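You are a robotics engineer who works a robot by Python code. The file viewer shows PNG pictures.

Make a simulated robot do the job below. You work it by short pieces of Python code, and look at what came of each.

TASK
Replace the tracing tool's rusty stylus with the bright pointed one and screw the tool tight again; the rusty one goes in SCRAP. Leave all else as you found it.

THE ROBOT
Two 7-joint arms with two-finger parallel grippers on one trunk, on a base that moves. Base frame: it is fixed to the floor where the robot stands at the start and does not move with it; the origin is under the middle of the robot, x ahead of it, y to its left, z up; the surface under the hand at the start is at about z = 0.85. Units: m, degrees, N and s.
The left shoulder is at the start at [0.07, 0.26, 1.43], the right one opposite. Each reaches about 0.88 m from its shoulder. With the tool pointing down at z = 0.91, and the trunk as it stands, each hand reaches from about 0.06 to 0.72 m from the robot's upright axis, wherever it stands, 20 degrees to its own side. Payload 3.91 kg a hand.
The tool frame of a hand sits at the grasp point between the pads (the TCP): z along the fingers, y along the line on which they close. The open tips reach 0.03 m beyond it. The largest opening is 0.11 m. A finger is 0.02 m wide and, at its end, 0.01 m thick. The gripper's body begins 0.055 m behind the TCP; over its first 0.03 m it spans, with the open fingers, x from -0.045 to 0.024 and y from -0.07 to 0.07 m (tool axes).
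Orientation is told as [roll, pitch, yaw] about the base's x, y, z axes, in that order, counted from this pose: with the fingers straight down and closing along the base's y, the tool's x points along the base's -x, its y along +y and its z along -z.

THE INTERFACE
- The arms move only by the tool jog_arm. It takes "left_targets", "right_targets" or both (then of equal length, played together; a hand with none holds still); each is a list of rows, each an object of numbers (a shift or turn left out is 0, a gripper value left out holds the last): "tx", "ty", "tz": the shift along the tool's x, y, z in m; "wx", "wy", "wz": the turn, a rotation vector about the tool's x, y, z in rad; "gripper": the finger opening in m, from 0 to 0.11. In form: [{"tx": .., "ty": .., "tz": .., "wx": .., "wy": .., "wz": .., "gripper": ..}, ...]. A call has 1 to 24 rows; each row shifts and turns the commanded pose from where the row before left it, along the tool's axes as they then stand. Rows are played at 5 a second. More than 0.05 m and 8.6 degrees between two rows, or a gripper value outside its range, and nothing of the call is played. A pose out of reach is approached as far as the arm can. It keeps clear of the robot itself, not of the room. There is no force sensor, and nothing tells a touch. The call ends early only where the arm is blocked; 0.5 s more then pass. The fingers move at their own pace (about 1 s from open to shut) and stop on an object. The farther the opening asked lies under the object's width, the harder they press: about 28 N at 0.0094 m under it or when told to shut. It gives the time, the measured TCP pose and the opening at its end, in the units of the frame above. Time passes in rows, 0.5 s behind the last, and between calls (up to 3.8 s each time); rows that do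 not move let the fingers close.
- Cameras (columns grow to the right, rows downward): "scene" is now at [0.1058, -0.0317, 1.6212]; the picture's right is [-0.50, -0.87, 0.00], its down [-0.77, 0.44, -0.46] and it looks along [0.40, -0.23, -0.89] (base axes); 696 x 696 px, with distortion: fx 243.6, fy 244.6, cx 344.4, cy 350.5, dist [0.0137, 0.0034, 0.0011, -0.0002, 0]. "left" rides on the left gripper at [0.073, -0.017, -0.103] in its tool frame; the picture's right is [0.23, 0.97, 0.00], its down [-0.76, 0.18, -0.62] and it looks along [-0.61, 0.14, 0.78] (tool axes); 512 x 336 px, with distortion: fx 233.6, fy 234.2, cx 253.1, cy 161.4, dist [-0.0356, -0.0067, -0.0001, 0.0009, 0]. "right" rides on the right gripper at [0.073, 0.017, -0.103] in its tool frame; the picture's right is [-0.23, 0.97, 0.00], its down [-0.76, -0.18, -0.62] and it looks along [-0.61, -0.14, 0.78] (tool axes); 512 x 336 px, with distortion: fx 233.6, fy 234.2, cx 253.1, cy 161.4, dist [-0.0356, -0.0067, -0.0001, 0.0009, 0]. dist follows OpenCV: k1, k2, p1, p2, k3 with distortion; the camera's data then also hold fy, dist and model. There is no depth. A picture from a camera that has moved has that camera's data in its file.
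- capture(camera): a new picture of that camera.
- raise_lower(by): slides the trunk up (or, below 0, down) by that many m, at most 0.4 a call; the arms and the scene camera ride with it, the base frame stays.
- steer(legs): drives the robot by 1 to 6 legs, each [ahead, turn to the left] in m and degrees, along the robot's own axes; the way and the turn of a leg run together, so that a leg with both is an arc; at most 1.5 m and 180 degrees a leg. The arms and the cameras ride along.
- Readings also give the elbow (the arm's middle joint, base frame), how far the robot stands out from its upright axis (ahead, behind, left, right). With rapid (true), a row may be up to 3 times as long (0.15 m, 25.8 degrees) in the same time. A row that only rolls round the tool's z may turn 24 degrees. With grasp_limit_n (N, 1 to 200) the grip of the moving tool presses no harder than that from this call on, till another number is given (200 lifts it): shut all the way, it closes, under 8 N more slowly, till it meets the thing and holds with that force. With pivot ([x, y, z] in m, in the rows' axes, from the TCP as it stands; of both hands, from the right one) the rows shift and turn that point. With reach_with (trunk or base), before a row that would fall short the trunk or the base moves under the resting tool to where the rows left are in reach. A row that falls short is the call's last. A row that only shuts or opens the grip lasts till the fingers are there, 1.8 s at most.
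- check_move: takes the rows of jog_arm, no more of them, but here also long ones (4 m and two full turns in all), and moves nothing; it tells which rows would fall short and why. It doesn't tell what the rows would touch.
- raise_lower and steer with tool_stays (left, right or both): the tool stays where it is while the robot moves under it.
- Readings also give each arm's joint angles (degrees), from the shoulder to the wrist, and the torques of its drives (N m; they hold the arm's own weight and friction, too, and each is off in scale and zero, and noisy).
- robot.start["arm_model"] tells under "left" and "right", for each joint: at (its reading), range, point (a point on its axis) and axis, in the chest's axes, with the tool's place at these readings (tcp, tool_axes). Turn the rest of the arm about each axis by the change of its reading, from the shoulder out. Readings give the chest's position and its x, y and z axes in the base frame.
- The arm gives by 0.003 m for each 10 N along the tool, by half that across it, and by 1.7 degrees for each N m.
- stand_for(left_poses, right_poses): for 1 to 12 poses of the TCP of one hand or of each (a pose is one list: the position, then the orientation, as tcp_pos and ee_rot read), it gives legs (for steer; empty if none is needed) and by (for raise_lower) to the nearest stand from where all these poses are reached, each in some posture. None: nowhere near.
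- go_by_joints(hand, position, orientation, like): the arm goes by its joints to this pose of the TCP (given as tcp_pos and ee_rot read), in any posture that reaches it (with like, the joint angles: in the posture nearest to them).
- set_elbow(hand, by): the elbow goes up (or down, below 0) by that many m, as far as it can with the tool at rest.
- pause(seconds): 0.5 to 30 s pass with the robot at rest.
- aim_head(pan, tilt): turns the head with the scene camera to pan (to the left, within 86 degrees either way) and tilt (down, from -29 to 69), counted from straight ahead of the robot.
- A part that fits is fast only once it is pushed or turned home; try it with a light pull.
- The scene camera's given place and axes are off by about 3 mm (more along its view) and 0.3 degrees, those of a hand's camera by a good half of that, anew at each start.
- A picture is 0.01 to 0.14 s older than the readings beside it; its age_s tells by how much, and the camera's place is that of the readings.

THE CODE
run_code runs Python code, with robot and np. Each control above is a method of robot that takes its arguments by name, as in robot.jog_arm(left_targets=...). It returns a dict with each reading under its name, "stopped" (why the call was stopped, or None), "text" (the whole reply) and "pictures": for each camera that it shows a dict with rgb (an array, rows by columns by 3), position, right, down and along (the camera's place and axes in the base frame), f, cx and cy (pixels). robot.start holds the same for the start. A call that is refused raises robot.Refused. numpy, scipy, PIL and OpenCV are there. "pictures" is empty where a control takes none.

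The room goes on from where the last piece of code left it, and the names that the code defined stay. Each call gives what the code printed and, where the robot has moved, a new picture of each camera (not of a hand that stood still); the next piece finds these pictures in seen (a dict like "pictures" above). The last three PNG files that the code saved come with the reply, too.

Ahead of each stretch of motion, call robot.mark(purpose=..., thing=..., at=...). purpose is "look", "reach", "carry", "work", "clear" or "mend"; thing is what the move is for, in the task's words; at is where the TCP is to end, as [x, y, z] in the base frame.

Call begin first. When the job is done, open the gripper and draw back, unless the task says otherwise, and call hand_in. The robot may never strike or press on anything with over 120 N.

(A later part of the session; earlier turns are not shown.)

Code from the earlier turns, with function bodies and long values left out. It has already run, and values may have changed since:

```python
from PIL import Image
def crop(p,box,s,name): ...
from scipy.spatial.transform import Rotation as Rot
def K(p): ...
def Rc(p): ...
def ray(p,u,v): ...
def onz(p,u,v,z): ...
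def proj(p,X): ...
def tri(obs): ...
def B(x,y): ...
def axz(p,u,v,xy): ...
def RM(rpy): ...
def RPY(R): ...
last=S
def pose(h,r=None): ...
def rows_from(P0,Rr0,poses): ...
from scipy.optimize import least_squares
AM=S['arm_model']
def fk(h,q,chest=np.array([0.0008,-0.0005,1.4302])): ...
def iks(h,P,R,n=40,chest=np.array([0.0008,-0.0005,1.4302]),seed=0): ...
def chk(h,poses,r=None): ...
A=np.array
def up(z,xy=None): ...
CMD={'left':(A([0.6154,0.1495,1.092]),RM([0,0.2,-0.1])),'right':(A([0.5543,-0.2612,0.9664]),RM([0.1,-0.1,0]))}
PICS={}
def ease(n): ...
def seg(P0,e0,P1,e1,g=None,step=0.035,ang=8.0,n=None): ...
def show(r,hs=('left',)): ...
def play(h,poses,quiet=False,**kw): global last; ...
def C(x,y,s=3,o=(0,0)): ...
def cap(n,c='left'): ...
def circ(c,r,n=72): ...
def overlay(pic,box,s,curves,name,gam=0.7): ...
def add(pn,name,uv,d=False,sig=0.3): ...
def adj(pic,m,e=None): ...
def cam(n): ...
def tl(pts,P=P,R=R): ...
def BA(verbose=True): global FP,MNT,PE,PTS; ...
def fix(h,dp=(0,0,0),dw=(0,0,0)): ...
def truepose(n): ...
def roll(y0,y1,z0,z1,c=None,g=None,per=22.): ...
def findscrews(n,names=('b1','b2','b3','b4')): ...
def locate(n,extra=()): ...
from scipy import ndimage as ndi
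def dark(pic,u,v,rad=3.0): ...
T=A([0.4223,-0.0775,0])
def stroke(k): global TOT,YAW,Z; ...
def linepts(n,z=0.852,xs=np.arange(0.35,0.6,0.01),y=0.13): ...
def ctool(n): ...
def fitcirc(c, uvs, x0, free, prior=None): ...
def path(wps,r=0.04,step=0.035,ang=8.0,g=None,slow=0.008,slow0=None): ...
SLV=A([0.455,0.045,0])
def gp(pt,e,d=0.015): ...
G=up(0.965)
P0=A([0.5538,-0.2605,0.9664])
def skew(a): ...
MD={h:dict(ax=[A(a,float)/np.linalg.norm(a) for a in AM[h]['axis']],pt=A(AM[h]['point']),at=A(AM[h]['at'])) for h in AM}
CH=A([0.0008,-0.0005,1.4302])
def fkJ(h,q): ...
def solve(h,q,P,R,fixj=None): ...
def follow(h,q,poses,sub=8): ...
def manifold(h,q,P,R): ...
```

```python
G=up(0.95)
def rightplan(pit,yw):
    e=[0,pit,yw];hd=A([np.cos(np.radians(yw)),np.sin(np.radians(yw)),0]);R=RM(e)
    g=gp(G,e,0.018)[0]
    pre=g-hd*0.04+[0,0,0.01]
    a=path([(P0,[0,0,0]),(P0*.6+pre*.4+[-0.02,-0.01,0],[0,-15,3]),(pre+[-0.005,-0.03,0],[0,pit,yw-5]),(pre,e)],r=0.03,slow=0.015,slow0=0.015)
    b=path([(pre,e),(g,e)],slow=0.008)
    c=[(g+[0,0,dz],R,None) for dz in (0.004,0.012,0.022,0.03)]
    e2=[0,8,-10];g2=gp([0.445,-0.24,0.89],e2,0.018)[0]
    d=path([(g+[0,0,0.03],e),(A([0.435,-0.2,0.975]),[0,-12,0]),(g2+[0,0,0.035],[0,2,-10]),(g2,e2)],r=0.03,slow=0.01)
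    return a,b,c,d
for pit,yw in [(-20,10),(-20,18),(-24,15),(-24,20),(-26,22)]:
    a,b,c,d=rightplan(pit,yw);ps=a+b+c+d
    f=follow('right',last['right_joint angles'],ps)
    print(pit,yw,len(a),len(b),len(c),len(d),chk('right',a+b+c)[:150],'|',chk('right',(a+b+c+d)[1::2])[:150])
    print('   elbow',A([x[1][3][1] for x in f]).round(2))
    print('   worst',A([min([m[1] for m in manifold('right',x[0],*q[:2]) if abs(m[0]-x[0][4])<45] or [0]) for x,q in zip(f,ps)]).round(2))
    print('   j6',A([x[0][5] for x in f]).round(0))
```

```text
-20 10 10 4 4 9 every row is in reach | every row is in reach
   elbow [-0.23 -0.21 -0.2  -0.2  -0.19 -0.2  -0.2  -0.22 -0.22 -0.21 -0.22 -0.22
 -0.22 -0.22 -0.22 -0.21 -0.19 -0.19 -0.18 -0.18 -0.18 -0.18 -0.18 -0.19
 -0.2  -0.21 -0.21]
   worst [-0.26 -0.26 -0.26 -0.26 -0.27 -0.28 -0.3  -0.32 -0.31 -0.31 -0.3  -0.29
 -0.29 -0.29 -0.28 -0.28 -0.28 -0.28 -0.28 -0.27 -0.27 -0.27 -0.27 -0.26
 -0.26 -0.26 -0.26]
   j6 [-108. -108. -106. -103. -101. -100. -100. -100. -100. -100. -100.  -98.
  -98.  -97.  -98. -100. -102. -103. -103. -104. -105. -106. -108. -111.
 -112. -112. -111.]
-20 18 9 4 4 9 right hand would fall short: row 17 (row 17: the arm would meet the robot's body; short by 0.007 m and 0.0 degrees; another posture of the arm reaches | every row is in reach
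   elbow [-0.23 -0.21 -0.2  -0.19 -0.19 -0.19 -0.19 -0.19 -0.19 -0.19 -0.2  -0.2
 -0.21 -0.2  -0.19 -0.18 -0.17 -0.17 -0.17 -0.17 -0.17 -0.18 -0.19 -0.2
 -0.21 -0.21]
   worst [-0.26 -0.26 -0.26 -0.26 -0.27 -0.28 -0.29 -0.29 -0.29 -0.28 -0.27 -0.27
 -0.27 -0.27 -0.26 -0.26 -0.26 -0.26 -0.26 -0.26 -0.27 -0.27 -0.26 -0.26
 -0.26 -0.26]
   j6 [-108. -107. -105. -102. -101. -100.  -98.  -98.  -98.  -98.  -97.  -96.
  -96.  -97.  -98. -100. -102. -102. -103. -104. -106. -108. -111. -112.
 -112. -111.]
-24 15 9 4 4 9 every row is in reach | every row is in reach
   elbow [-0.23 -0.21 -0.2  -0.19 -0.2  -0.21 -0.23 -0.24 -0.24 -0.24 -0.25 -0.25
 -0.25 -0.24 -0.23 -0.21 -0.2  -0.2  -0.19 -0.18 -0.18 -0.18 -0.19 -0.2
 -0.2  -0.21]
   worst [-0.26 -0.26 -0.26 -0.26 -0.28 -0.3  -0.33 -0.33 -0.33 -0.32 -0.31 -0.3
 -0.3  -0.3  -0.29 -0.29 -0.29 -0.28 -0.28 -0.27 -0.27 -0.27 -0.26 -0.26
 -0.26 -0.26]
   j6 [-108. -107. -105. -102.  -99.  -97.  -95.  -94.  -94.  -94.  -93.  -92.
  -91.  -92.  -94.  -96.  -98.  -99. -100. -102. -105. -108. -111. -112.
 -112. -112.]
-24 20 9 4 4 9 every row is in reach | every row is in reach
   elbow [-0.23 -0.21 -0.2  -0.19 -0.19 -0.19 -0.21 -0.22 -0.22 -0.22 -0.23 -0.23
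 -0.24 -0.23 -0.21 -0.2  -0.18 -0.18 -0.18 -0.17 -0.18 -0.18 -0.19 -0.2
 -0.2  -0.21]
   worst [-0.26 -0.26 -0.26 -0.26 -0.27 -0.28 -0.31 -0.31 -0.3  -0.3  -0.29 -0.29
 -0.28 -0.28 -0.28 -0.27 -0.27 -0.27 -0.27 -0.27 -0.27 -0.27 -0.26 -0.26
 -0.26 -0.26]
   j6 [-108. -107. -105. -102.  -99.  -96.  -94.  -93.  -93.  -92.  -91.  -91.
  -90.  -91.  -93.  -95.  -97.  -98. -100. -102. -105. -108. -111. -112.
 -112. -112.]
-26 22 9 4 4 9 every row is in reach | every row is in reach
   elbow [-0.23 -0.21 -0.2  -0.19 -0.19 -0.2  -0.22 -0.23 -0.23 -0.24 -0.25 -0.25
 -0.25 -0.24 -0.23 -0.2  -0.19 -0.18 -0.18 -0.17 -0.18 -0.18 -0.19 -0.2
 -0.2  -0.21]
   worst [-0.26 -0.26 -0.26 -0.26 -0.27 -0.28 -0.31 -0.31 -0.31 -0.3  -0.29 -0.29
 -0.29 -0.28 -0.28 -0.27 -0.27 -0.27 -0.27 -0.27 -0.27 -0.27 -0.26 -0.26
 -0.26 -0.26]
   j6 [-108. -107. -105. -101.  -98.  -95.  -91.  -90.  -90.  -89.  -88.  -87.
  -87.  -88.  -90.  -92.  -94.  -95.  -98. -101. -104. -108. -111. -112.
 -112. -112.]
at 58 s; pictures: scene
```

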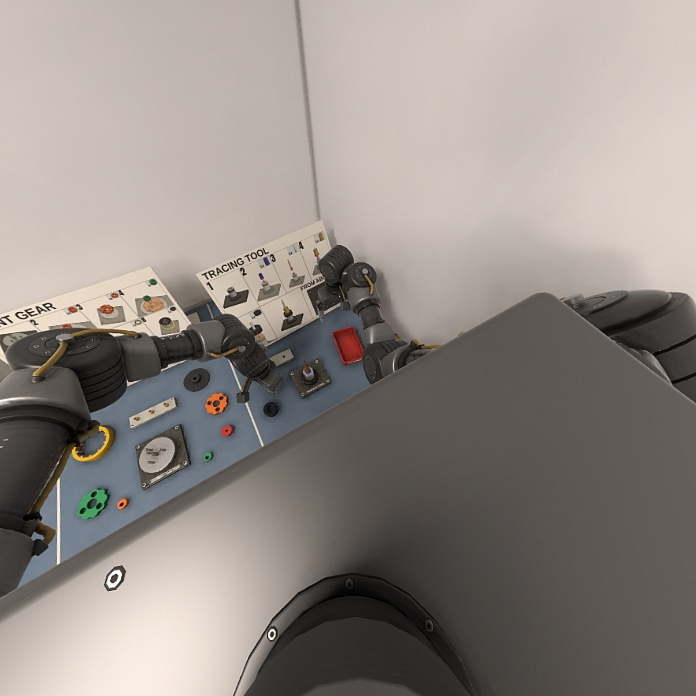

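```python
locate('v4')
a1=overlay(PICS['n1'],(385,65,445,125),12,[],None,1);a2=overlay(PICS['v4'],(340,140,400,200),12,[],None,1)
Image.fromarray(np.hstack([a1,a2])).save('a.png')
a,b,c,d=rightplan(-24,20)
def fingerpts(P,R,w):
    g=A([[x,s*(w/2+t*(0.01 if z>0.012 else 0.022)),z] for x in (-0.012,0,0.012) for s in (-1,1) for t in (0,0.5,1) for z in np.linspace(-0.055,0.03,10)])
    bd=A([[x,y,-0.055] for x in (-0.045,-0.01,0.024) for y in np.linspace(-.07,.07,9)])
    return P+np.r_[g,bd]@R.T
for k,q in enumerate(a+b):
    X=fingerpts(q[0],q[1],0.11 if k<3 else 0.04)
    dz=np.clip(X[:,2]-0.995,0,None);print(k,q[0],np.hypot(np.linalg.norm(X[:,:2]-T[:2],axis=1),dz).min().round(3),X[:,2].min().round(3))
```

```text
v4 ['b4'] [0.4546 0.0457 0.8957] [ -0.1   -0.07 -60.09] cost 5.9
0 [ 0.5414 -0.2527  0.967 ] 0.143 0.937
1 [ 0.5191 -0.2387  0.9679] 0.116 0.937
2 [ 0.4901 -0.2205  0.9692] 0.082 0.938
3 [ 0.462  -0.2011  0.9706] 0.061 0.939
4 [ 0.4357 -0.1793  0.9723] 0.047 0.94
5 [ 0.4101 -0.1566  0.974 ] 0.035 0.942
6 [ 0.3857 -0.1328  0.9756] 0.03 0.943
7 [ 0.377  -0.1083  0.9763] 0.03 0.944
8 [ 0.3778 -0.0937  0.9764] 0.031 0.944
9 [ 0.3864 -0.0906  0.9742] 0.025 0.942
10 [ 0.4018 -0.085   0.9701] 0.02 0.938
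11 [ 0.4105 -0.0818  0.9677] 0.02 0.935
12 [ 0.4154 -0.08    0.9664] 0.02 0.934
at 58 s; pictures: a.png
```

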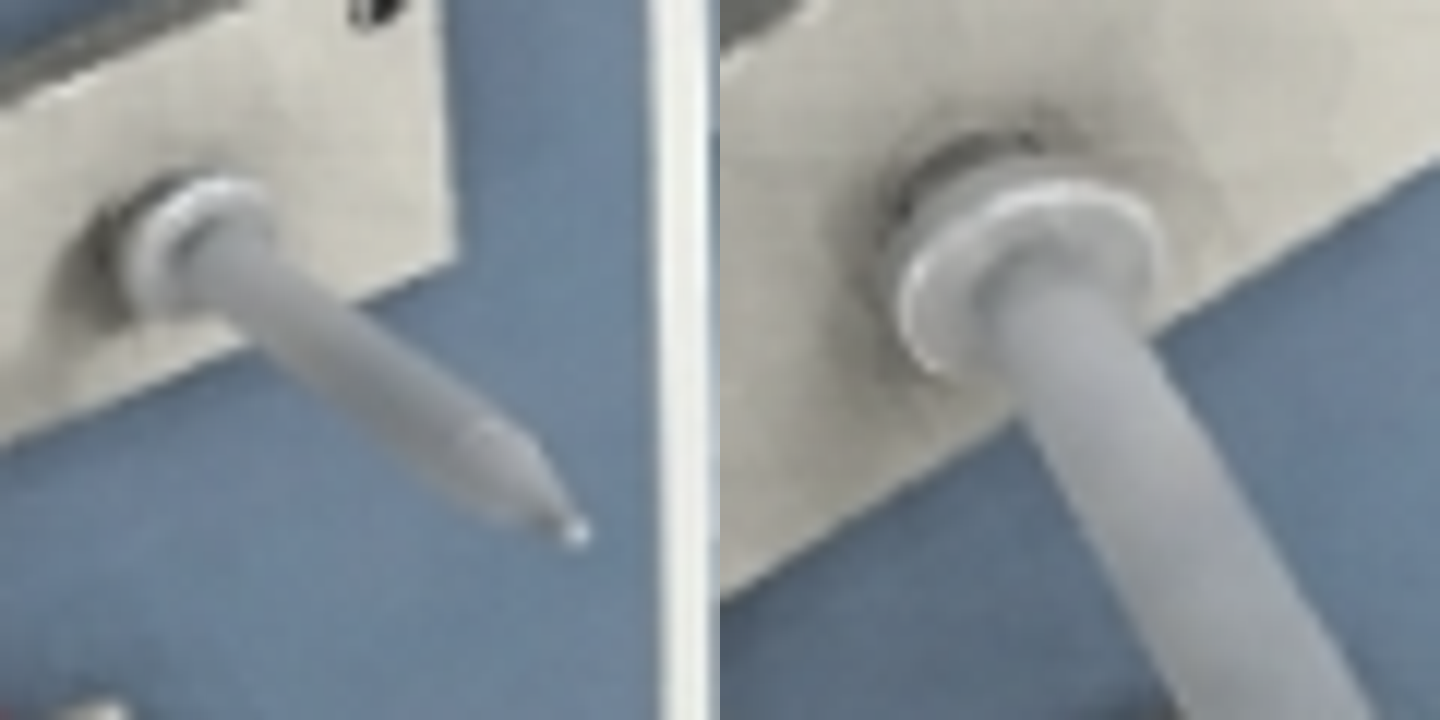

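```python
print('tip',tri([(cam('w1'),*C(520,478,8,(250,30))),(cam('n1'),*C(582,538,12,(385,65)))]))
print('collar',tri([(cam('w1'),*C(420,300,8,(250,30))),(cam('n1'),*C(205,252,12,(385,65))),(cam('v4'),*C(1030-720,285,12,(340,140)))]))
BS=A([0.5372,0.0785,0])
def play2(pl_,pr_,**kw):
    global last
    n=max(len(pl_),len(pr_));pl_=pl_+[pl_[-1]]*(n-len(pl_));pr_=pr_+[pr_[-1]]*(n-len(pr_))
    r=robot.jog_arm(left_targets=rows_from(*CMD['left'],pl_),right_targets=rows_from(*CMD['right'],pr_),**kw);last=r
    CMD['left']=pl_[-1][:2];CMD['right']=pr_[-1][:2];show(r,('left','right'))
    if r['stopped']: print(r['text'])
    return r
CMD['right']=(P0.copy(),RM([0.05,-0.05,0]))
pl_=path([(CMD['left'][0],[0,0,-60]),(up(0.985,SLV),[0,0,-66]),(up(0.985,BS),[0,0,-78])],r=0.04,step=0.028,slow=0.01,g=0.04)
pr_=[(q[0],q[1],0.04) for q in a]
print(len(pl_),len(pr_),chk('left',pl_))
robot.mark(purpose='reach',thing="rusty stylus (right hand), bright stylus (left hand)",at=list(b[-1][0]))
r=play2(pl_,pr_)
r1=cap('r1','right');b1=cap('bs1')
overlay(r1,(170,0,340,190),5,[[up(0.995)],circ(up(0.923),0.0078),circ(up(0.908),0.016)],'a.png',0.8)
overlay(cam('bs1'),(190,10,320,160),6,[[up(0.935,BS)],circ(up(0.863,BS),0.0078)],'b.png',1);
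```

```text
tip (array([0.5368, 0.0787, 0.9365]), [array([-0. , -0.2]), array([-0. ,  0.1])])
collar (array([0.537 , 0.0785, 0.8696]), [array([ 0.1, -0.2]), array([0.2, 0.2]), array([-0.5, -0.1])])
8 9 every row is in reach
t 60.0 stopped None
left [0.5371, 0.0801, 0.9849] [-0.1, 0.1, -77.9] w 0.0403 
  q [83.2, 4.0, -119.2, 74.6, -59.9, 0.9, 84.8] 
  tq [26.07, 1.18, 2.97, -1.51, -0.12, 0.36, -0.11] elbow [0.4441, 0.2564, 1.3714]
right [0.3778, -0.0926, 0.9761] [0.0, -24.1, 19.9] w 0.0402 
  q [-7.0, -3.0, -14.1, 121.6, -48.2, -92.3, 40.6] 
  tq [7.24, -3.14, -1.78, 7.49, 0.57, 0.35, -0.05] elbow [0.0537, -0.2325, 1.0512]
at 60 s; pictures: scene, right, left, a.png, b.png
```

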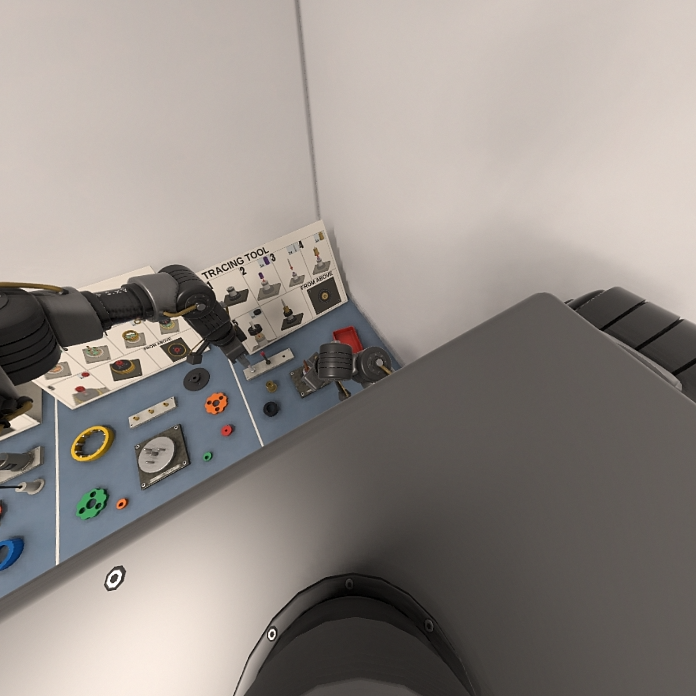

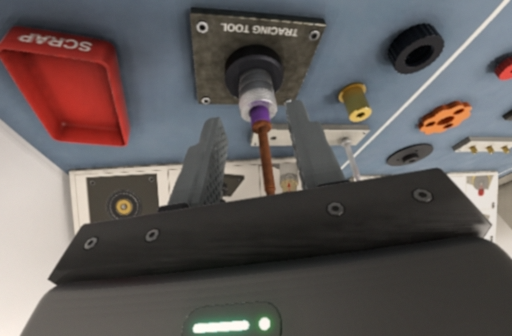

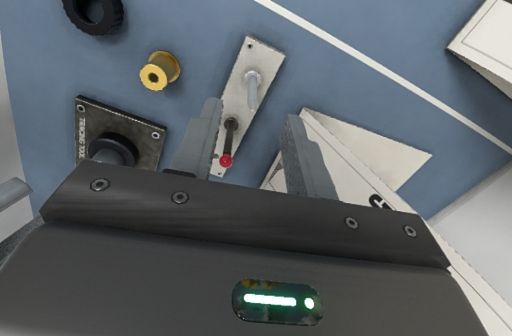

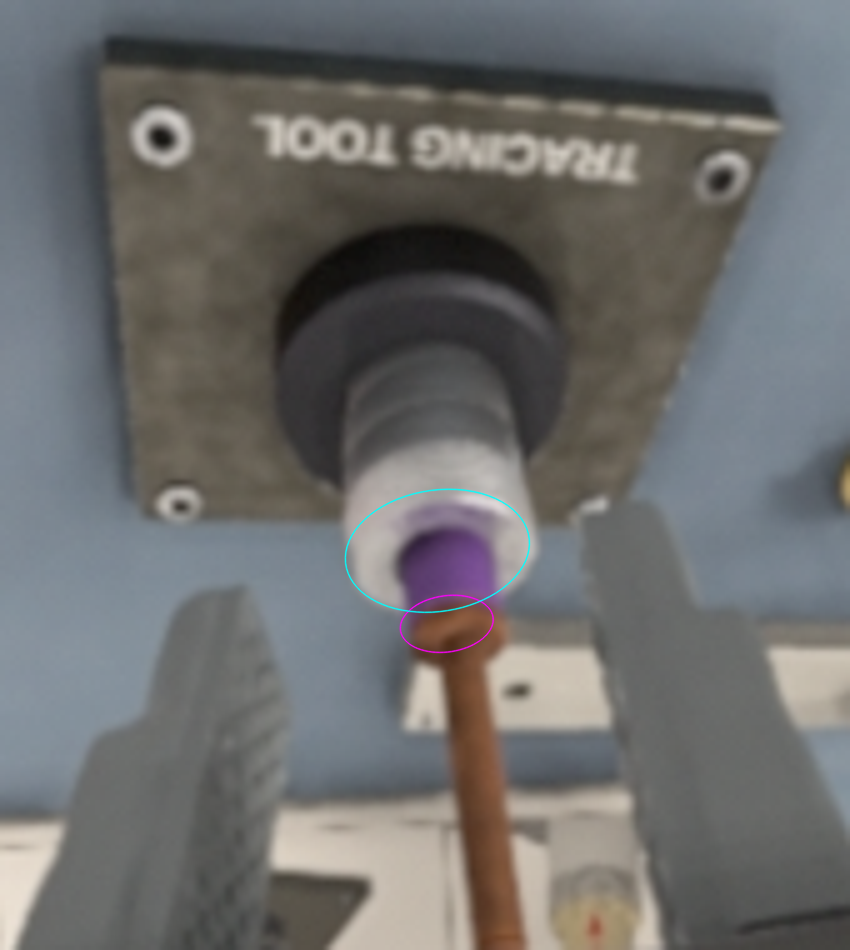

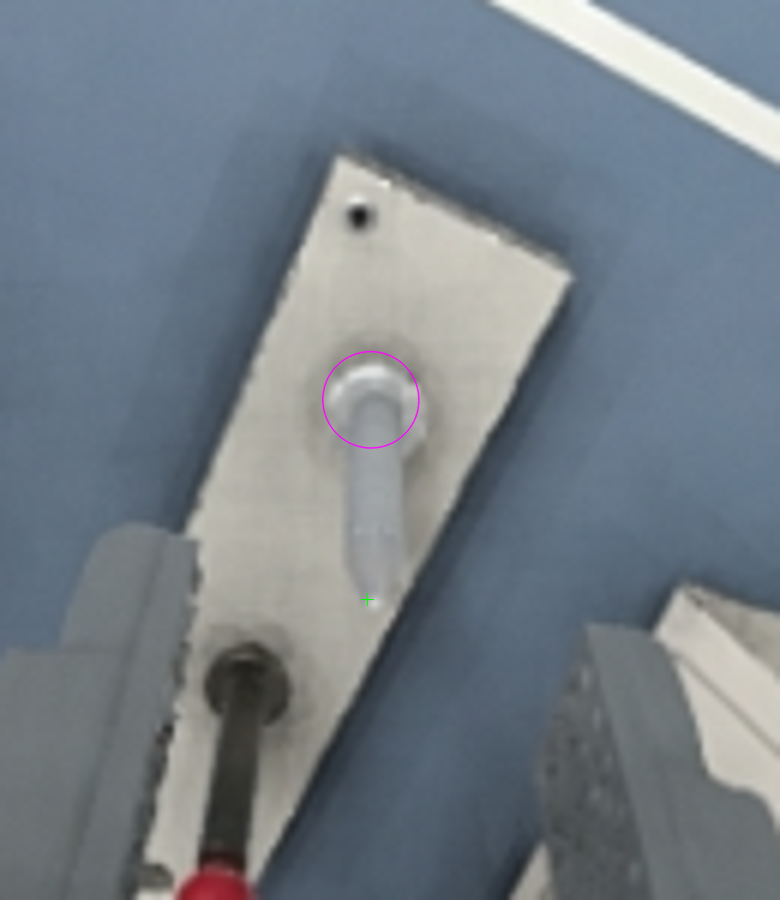

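```python
r=play('right',[(q[0],q[1],0.03) for q in b])
r2=cap('r2','right')
P,R=pose('right')
cv=[tl([[0.0107,s*0.0155,-0.03],[0.0107,s*0.0155,0.03],[-0.01,s*0.0155,0.03],[-0.01,s*0.0155,-0.03]],P,R) for s in (-1,1)]+[A([up(0.92),up(0.99)]),circ(up(0.924),0.0078),circ(up(0.908),0.016)]
overlay(r2,(190,50,330,200),7,cv,'a.png',0.8);
```

```text
t 61.3 stopped None
right [0.415, -0.0801, 0.9653] [0.0, -24.1, 19.9] w 0.0299 
  q [0.3, -0.5, -18.7, 113.5, -47.4, -89.8, 46.1] 
  tq [9.44, -3.81, -1.8, 8.06, 0.47, 0.13, -0.01] elbow [0.0998, -0.2451, 1.0524]
at 61 s; pictures: scene, right, a.png
```

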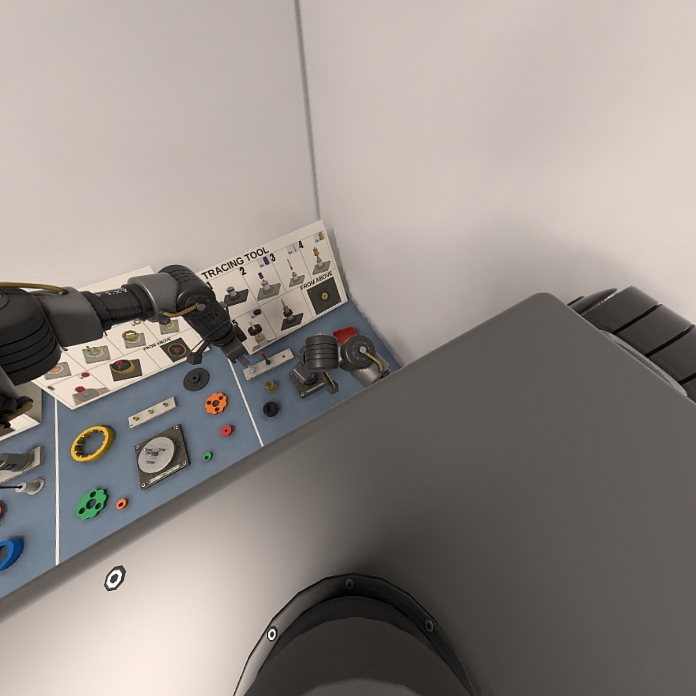

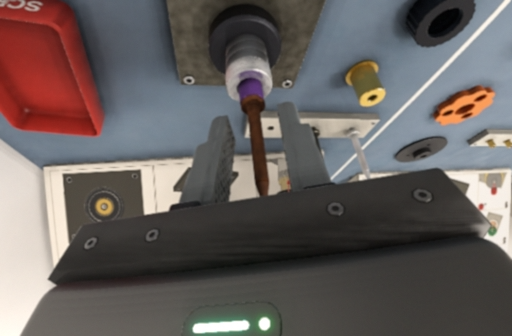

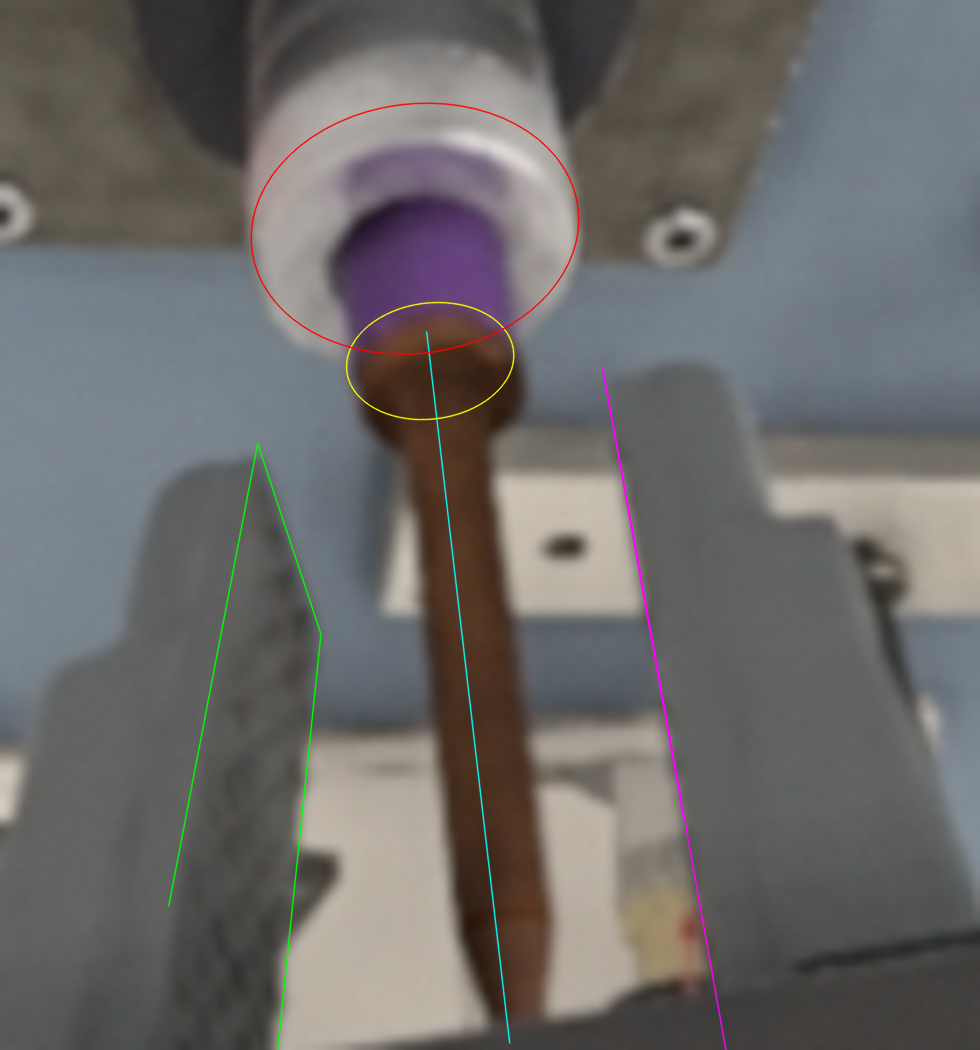

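```python
Pg,Rg=CMD['right'];Pg=Pg+Rg[:,1]*0.0006
r=play('right',[(Pg,Rg,0.018),(Pg,Rg,0.0)])
r3=cap('r3','right')
robot.mark(purpose='carry',thing="rusty stylus",at=[0.448,-0.24,0.908])
r=play('right',[(Pg+[0,0,dz],Rg,None) for dz in (0.003,0.008,0.015,0.024,0.032)])
r4=cap('r4','right')
Image.fromarray(np.hstack([overlay(g,(200,20,310,200),6,[],None,0.7) for g in (r3,r4)])).save('a.png')
```

```text
t 62.3 stopped None
right [0.4149, -0.0797, 0.9657] [0.0, -24.1, 19.9] w 0.0067 
  q [0.3, -0.7, -18.5, 113.6, -47.4, -89.9, 45.8] 
  tq [10.51, -3.6, -1.71, 8.04, 0.56, 0.24, -0.01] elbow [0.1027, -0.2468, 1.0534]
t 63.8 stopped None
right [0.4144, -0.0801, 0.9987] [0.1, -24.1, 19.9] w 0.0067 
  q [-1.8, -9.3, -11.0, 118.4, -47.2, -96.7, 34.9] 
  tq [10.59, -4.19, -3.13, 6.59, 0.32, 0.33, 0.06] elbow [0.0862, -0.1933, 1.057]
at 64 s; pictures: scene, right, a.png
```

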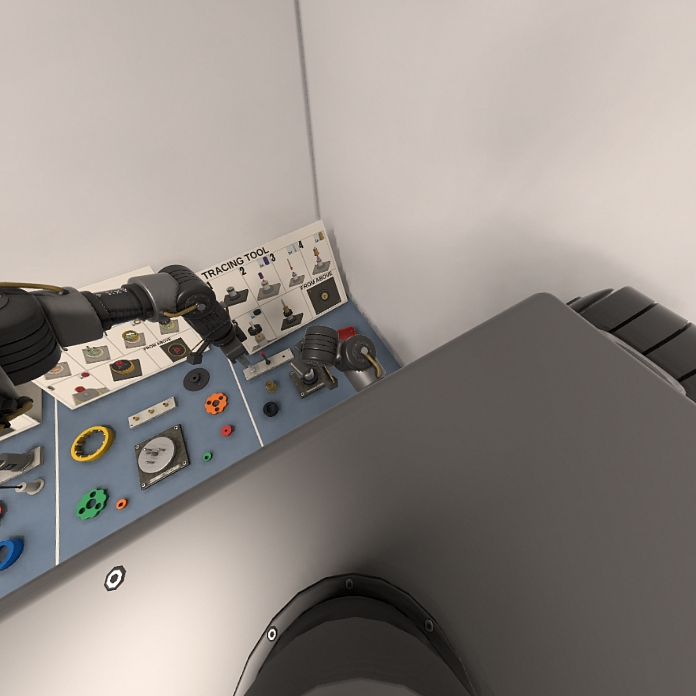

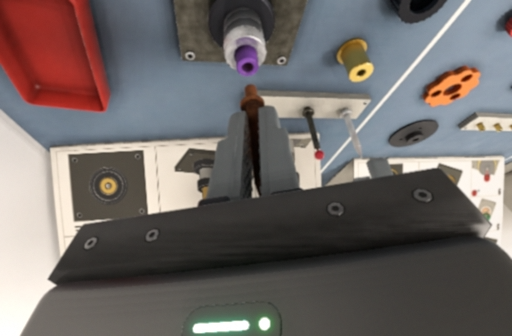

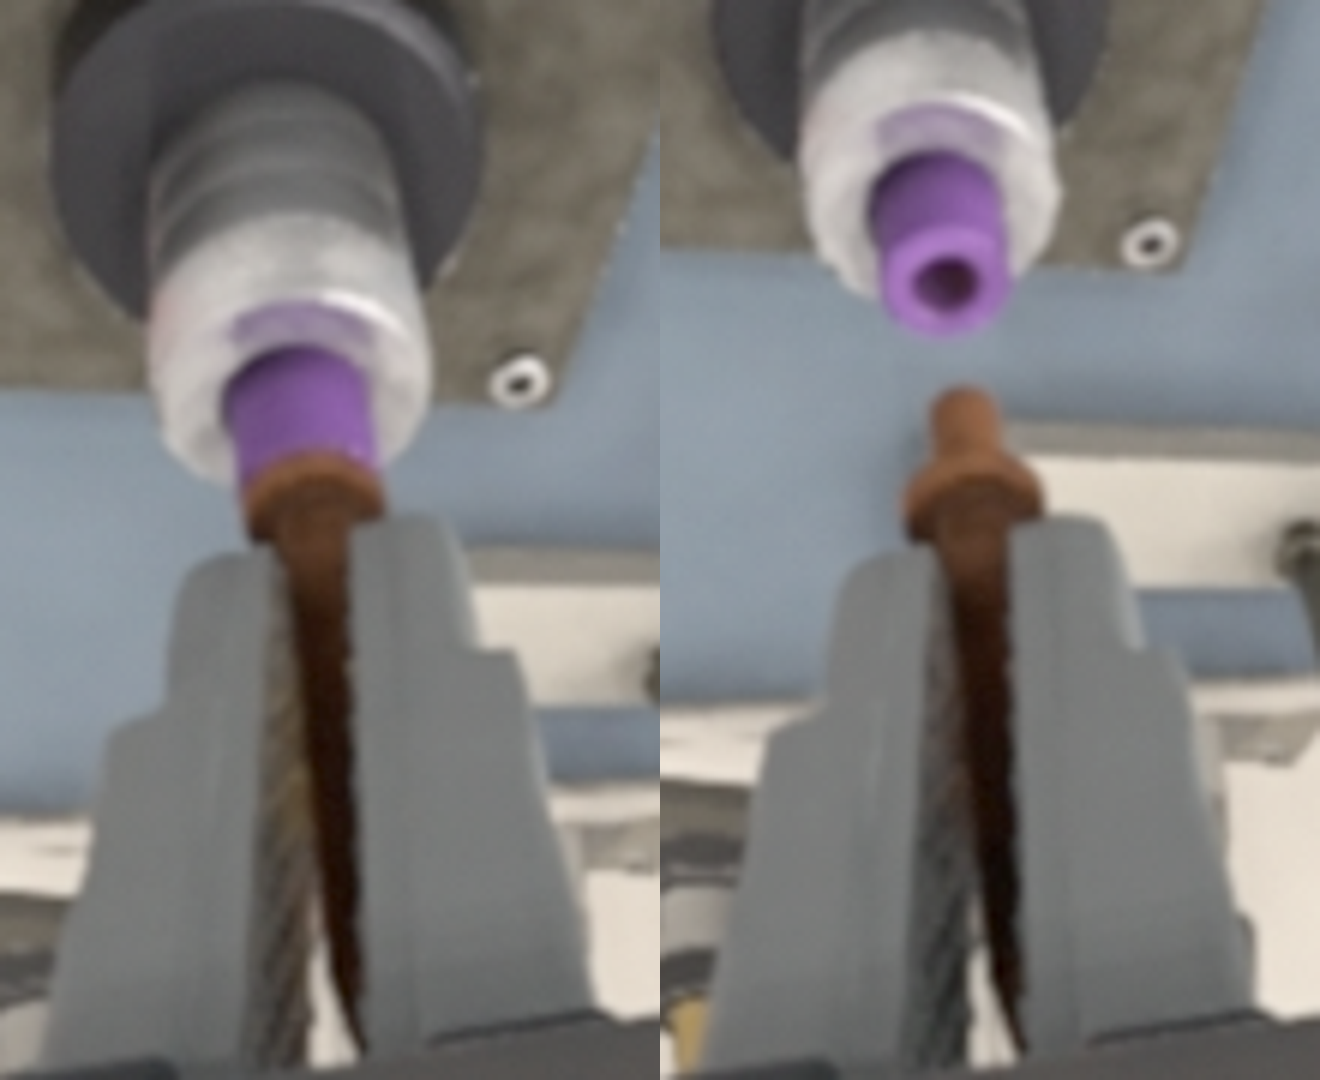

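```python
def rect(cx,cy,z,L,W,yaw):
    q=A([[1,1],[1,-1],[-1,-1],[-1,1],[1,1]])*[L/2,W/2];q=np.concatenate([np.linspace(q[i],q[i+1],8) for i in range(4)])
    c,s=np.cos(np.radians(yaw)),np.sin(np.radians(yaw));return np.c_[cx+q@[c,-s],cy+q@[s,c],np.full(len(q),z)]
def redhull(pic,box):
    im=pic['rgb'].astype(int);m=(im[...,0]>1.7*im[...,1])&(im[...,0]>1.7*im[...,2])&(im[...,0]>45)
    mm=np.zeros_like(m);mm[box[1]:box[3],box[0]:box[2]]=1;m&=mm
    L,k=ndi.label(m);m=L==np.argmax(np.bincount(L.ravel())[1:])+1
    return ndi.binary_fill_holes(m)
views=[(cam('w2'),(330,0,480,140)),(PICS['r1'],(0,20,135,150)),(cam('n1'),(105,80,195,175))]
ms=[redhull(*v) for v in views[:2]]
dirs=A([[np.cos(t),np.sin(t)] for t in np.linspace(0,2*np.pi,24,endpoint=False)])
sup=[(np.argwhere(m)[:,::-1]@dirs.T).max(0)+.5 for m in ms]
def model(x):
    cx,cy,zt,L,W,yw=x;rr=0.007;pts=[]
    for sx in(-1,1):
        for sy in (-1,1):
            c,s=np.cos(np.radians(yw)),np.sin(np.radians(yw));a_,b_=sx*(L/2-rr),sy*(W/2-rr)
            for z in (0.848,zt): pts.append(circ([cx+a_*c-b_*s,cy+a_*s+b_*c,z],rr,16))
    return np.concatenate(pts)
res=least_squares(lambda x:np.concatenate([(proj(v[0],model(x))@dirs.T).max(0)-s for v,s in zip(views,sup)]),[0.46,-0.245,0.875,0.125,0.08,-10],x_scale=[.001]*5+[1],loss='soft_l1')
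print(res.x,np.abs(res.fun).mean());TR=res.x
cv=[rect(TR[0],TR[1],TR[2],*TR[3:]),rect(TR[0],TR[1],0.85,TR[3]-.01,TR[4]-.01,TR[5])]
Image.fromarray(np.hstack([overlay(views[0][0],(330,0,480,150),5,cv,None),overlay(views[1][0],(0,10,150,160),5,cv,None)])).save('a.png')
print('butt',axz(PICS['r4'],*C(965-660,408,6,(200,20)),T[:2]),'collar',axz(PICS['r4'],*C(975-660,508,6,(200,20)),T[:2]),'spacer',axz(PICS['r4'],*C(945-660,282,6,(200,20)),T[:2]))
```

```text
[  0.4617  -0.2503   0.8746   0.1301   0.078  -10.8853] 0.5472451968669547
butt [ 0.4221 -0.0765  0.944 ] collar [ 0.4221 -0.0767  0.9589] spacer [ 0.4222 -0.0771  0.923 ]
at 64 s; pictures: a.png
```

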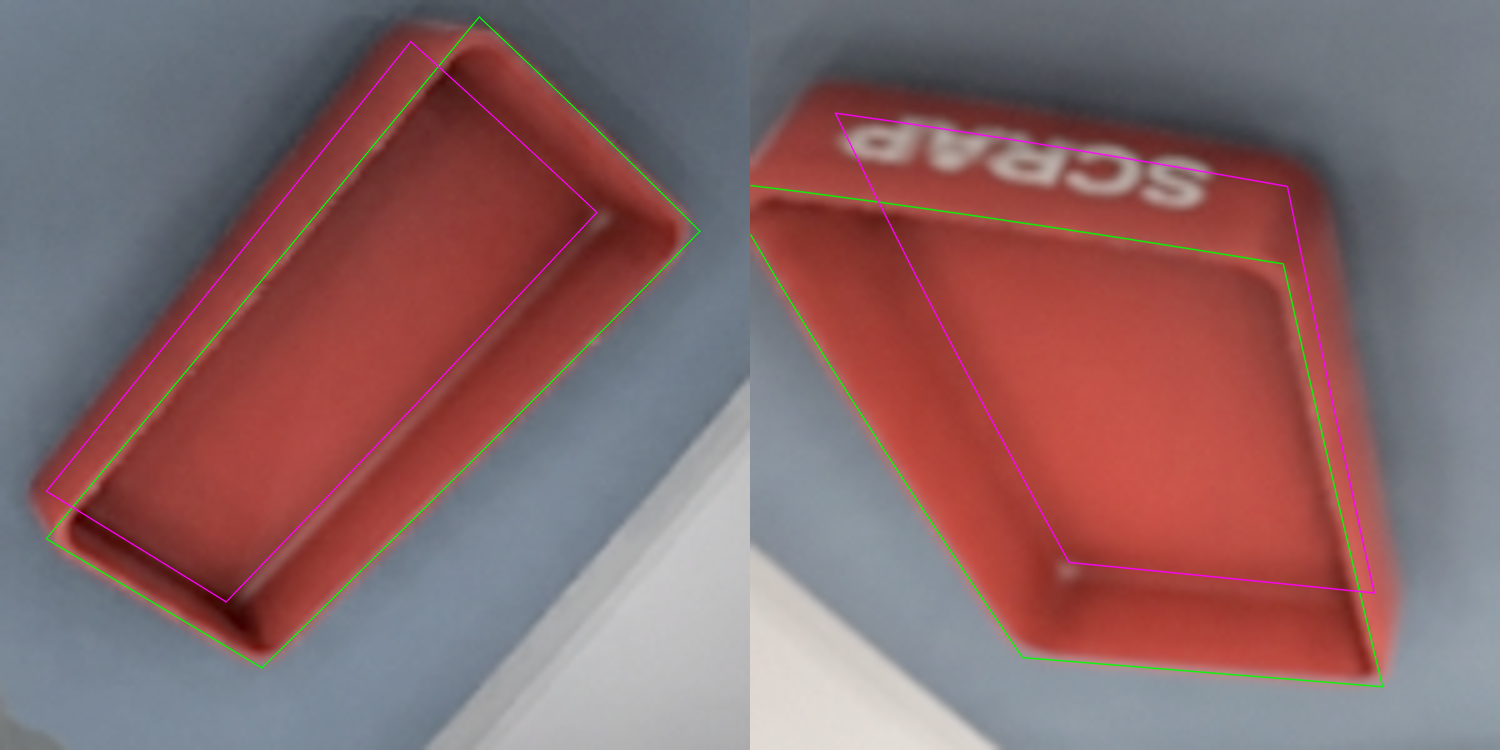

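```python
e=[0,-24,20];e2=[0,8,-11];g2=gp([0.443,-0.2468,0.8895],e2,0.018)[0]
ps=path([(CMD['right'][0],e),(A([0.432,-0.2,0.98]),[0,-12,2]),(g2+[0,0,0.04],[0,2,-11]),(g2,e2)],r=0.03,slow=0.006)
print(len(ps),chk('right',ps))
f=follow('right',last['right_joint angles'],ps);print(A([x[1][3][1] for x in f]).round(2),A([x[0][5] for x in f]).round(0))
Pn,Rn=CMD['right'];butt_t=Rn.T@(up(0.943)-Pn)
print(A([q[0]+q[1]@butt_t for q in ps]))
```

```text
10 every row is in reach
[-0.19 -0.19 -0.18 -0.18 -0.19 -0.19 -0.2  -0.21 -0.22 -0.22] [ -98. -100. -102. -105. -108. -111. -112. -112. -111. -111.]
[[ 0.423  -0.0909  0.9409]
 [ 0.4241 -0.1148  0.9372]
 [ 0.4255 -0.1475  0.9322]
 [ 0.4268 -0.1797  0.9271]
 [ 0.4275 -0.2077  0.9178]
 [ 0.4276 -0.2268  0.9063]
 [ 0.4265 -0.2405  0.8875]
 [ 0.4246 -0.2436  0.8711]
 [ 0.4233 -0.2436  0.8617]
 [ 0.4226 -0.2434  0.8564]]
at 64 s; pictures: scene
```

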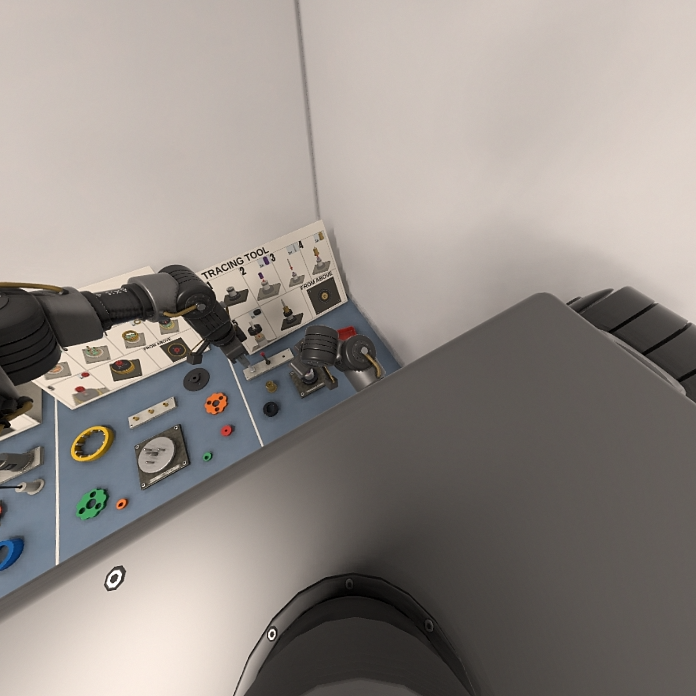

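```python
r=play('right',ps)
r5=cap('r5','right');overlay(r5,(130,0,380,210),4,[],'a.png',0.8);
```

```text
t 66.3 stopped None
right [0.4456, -0.247, 0.9085] [-0.2, 8.1, -11.1] w 0.0067 
  q [10.5, -6.5, 11.8, 91.9, -24.1, -110.8, 24.4] 
  tq [14.06, -0.54, -2.43, 8.11, 0.05, -0.23, -0.07] elbow [0.1669, -0.2227, 1.0654]
at 66 s; pictures: scene, right, a.png
```

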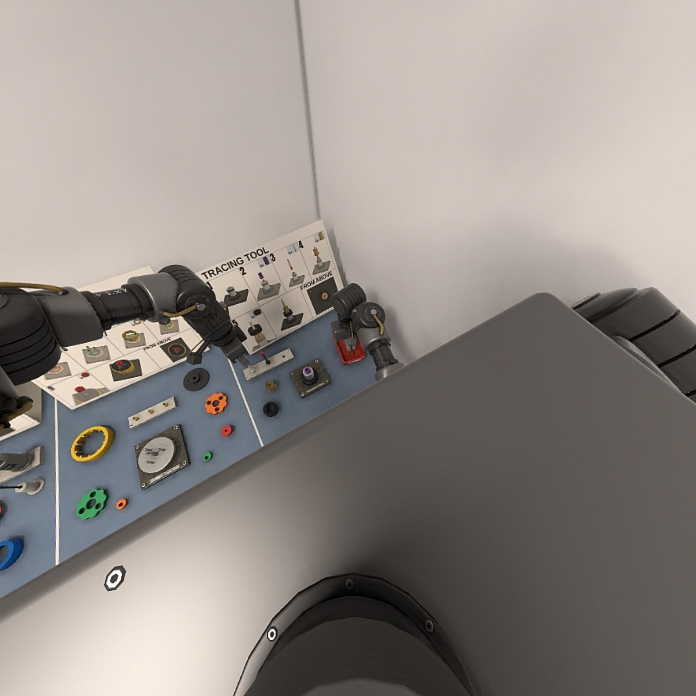

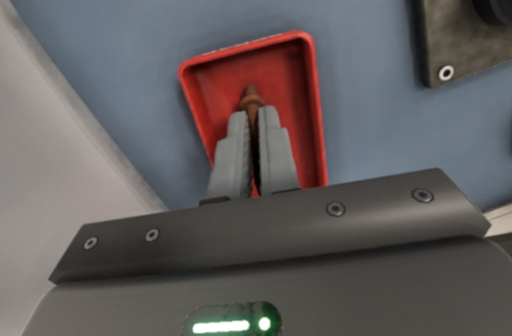

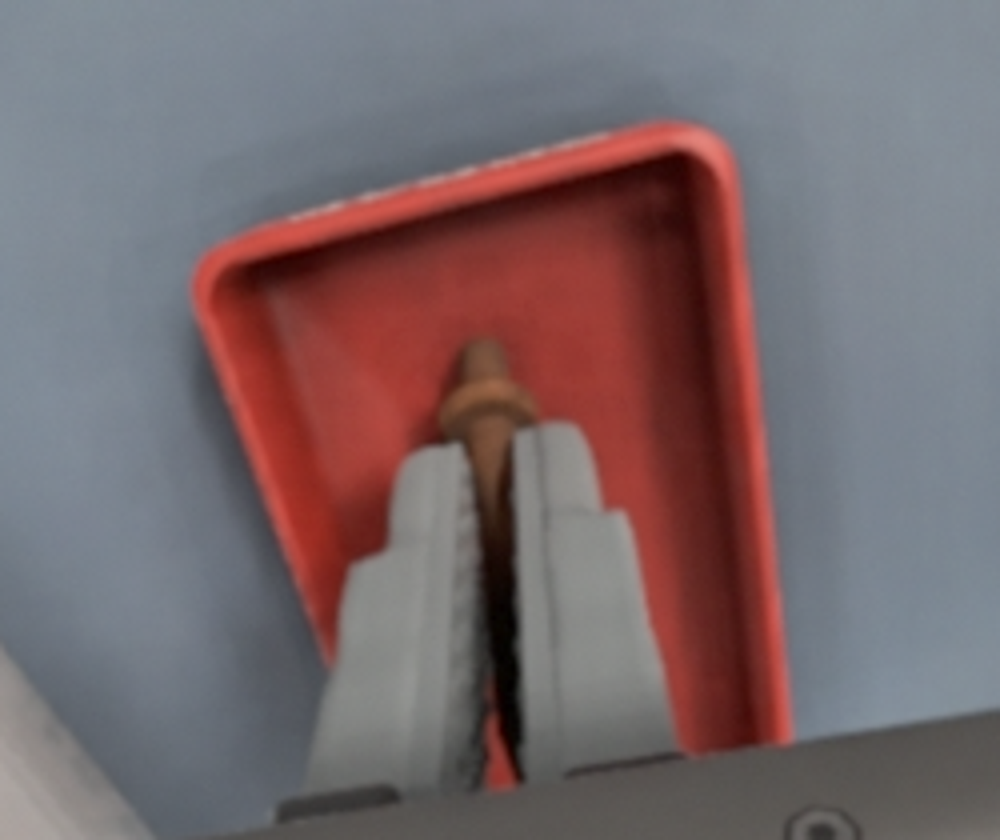

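```python
robot.mark(purpose='clear',thing="rusty stylus",at=[0.54,-0.26,0.96])
r=play('right',[(*CMD['right'],0.028),(*CMD['right'],0.028)],quiet=True)
r6=cap('r6','right')
pr_=path([(CMD['right'][0],e2),(A([0.47,-0.252,0.945]),[0,0,-8]),(A([0.54,-0.26,0.96]),[0,-4,-3])],r=0.03,slow=0.012)
BS=A([0.537,0.0785,0])
pl_=path([(CMD['left'][0],[0,0,-78]),(up(0.925,BS),[0,0,-78])],slow=0.005,g=0.028)
print(chk('right',pr_),chk('left',pl_))
robot.mark(purpose='reach',thing="bright pointed stylus",at=list(up(0.925,BS)))
r=play2(pl_,pr_)
b2=cap('bs2');r7=cap('r7','right')
overlay(r6,(130,0,380,210),4,[],'a.png',0.8)
ct=ctool('bs2')
overlay(ct,(205,50,305,190),7,[A([[0,0,-0.0115],[0,0,0.055]]),circ([0,0,0.0554],0.0078),[[0,0,-0.0115]]],'b.png',1);
```

```text
every row is in reach every row is in reach
t 68.8 stopped None
left [0.5368, 0.0787, 0.9238] [-0.1, 0.2, -77.9] w 0.0282 
  q [77.4, 0.9, -123.8, 65.7, -54.3, 1.5, 81.2] 
  tq [25.22, 0.82, 2.92, -2.56, -0.11, 0.45, -0.21] elbow [0.4363, 0.2395, 1.3244]
right [0.5392, -0.2608, 0.9593] [0.0, -4.1, -2.9] w 0.0278 
  q [20.3, -4.1, 11.5, 88.5, -28.7, -105.4, 20.8] 
  tq [17.81, -0.11, -2.42, 7.84, 0.28, -0.06, 0.01] elbow [0.2283, -0.2412, 1.0821]
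at 69 s; pictures: scene, right, left, a.png, b.png
```

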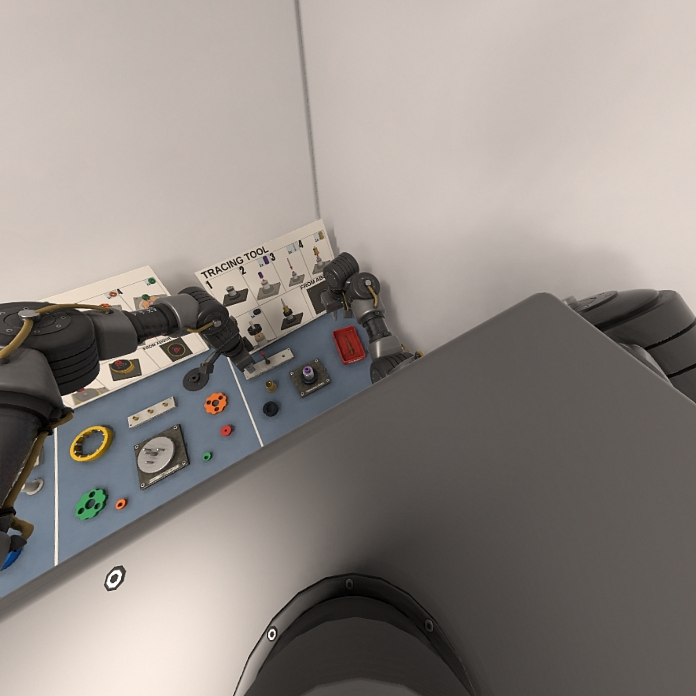

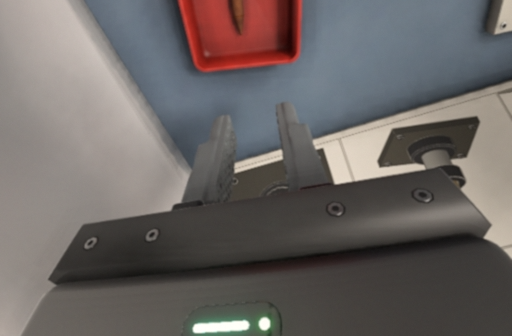

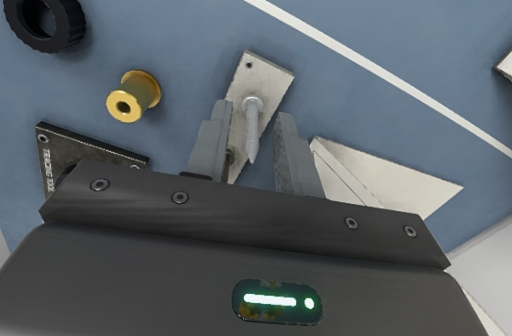

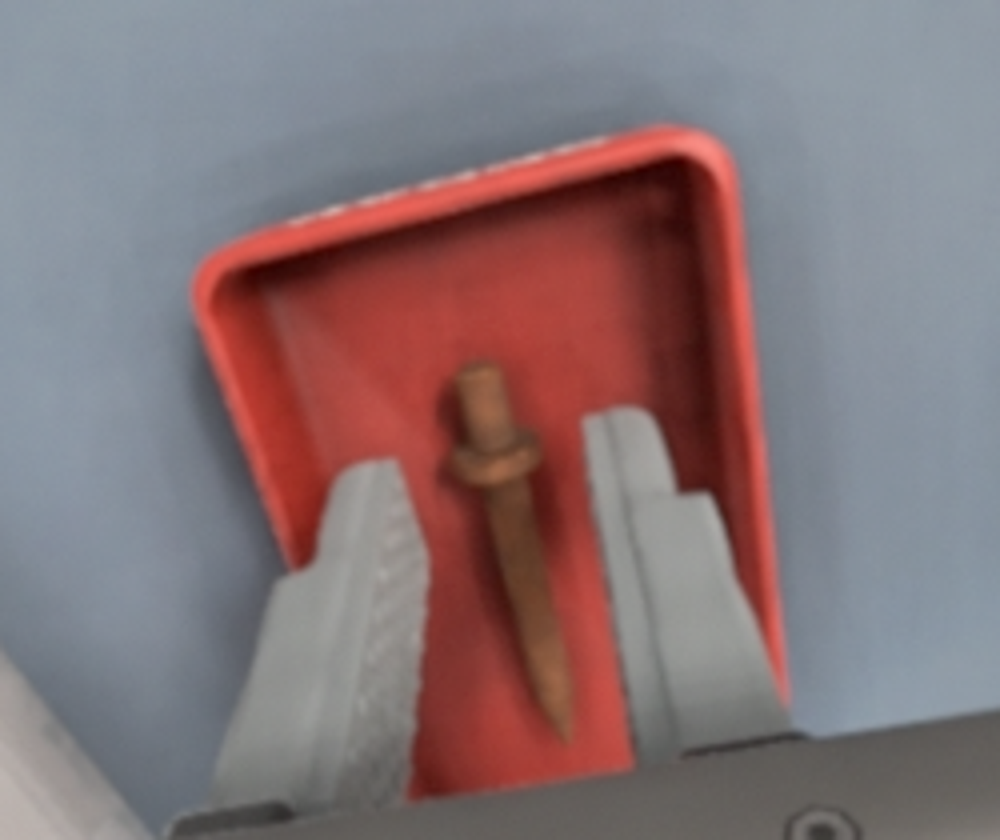

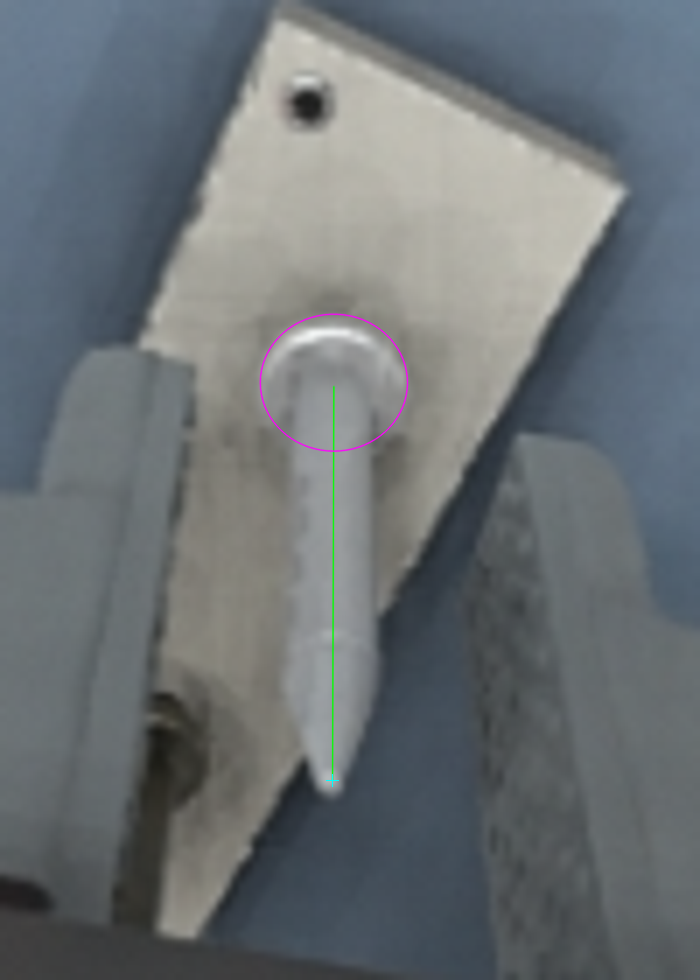

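```python
r=play('left',[(*CMD['left'],0.018),(*CMD['left'],0.0)])
b3=cap('bs3')
robot.mark(purpose='carry',thing="bright pointed stylus",at=list(up(0.982)))
e=[0,0,-78]
ps=path([(CMD['left'][0],e),(up(1.025,BS),e),(up(1.03,T+[0.02,0.03,0]),e),(up(1.012),e)],r=[0.06,0.02],slow=0.005,slow0=0.005)
print(len(ps),chk('left',ps));print(A([q[0] for q in ps]))
r=play('left',ps)
b4=cap('bs4');locate('bs4')
cv=[A([[0,0,-0.013],[0,0,0.069]]),circ([0,0,0.054],0.0075)]
Image.fromarray(np.hstack([overlay(ctool(n),(215,50,290,180),8,cv,None,1) for n in ('bs3','bs4')])).save('a.png')
```

```text
t 69.7 stopped None
left [0.5371, 0.0782, 0.9259] [0.0, 0.2, -77.9] w 0.0069 
  q [77.3, 0.8, -123.8, 65.5, -54.4, 1.5, 81.2] 
  tq [25.51, -1.6, 2.37, -1.54, -0.07, 0.64, -0.01] elbow [0.4378, 0.2414, 1.3279]
13 every row is in reach
[[ 0.537   0.0785  0.9297]
 [ 0.537   0.0785  0.9381]
 [ 0.537   0.0785  0.9533]
 [ 0.5363  0.0776  0.9806]
 [ 0.5282  0.0668  1.01  ]
 [ 0.511   0.044   1.025 ]
 [ 0.4914  0.0178  1.0274]
 [ 0.4717 -0.0084  1.0284]
 [ 0.452  -0.0346  1.0294]
 [ 0.4365 -0.0563  1.0243]
 [ 0.4288 -0.0677  1.0179]
 [ 0.4246 -0.074   1.0141]
 [ 0.4223 -0.0775  1.012 ]]
t 72.8 stopped None
left [0.4218, -0.0774, 1.0123] [-0.1, 0.2, -77.9] w 0.0068 
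  q [82.0, -14.7, -113.6, 79.9, -67.8, -3.8, 107.6] 
  tq [22.1, -1.28, 4.0, -0.69, -0.06, 0.49, -0.03] elbow [0.423, 0.1378, 1.3693]
bs4 ['b1', 'b3'] [ 0.4229 -0.0781  1.0123] [ -0.17   0.36 -77.71] cost 0.8
at 73 s; pictures: scene, left, a.png
```

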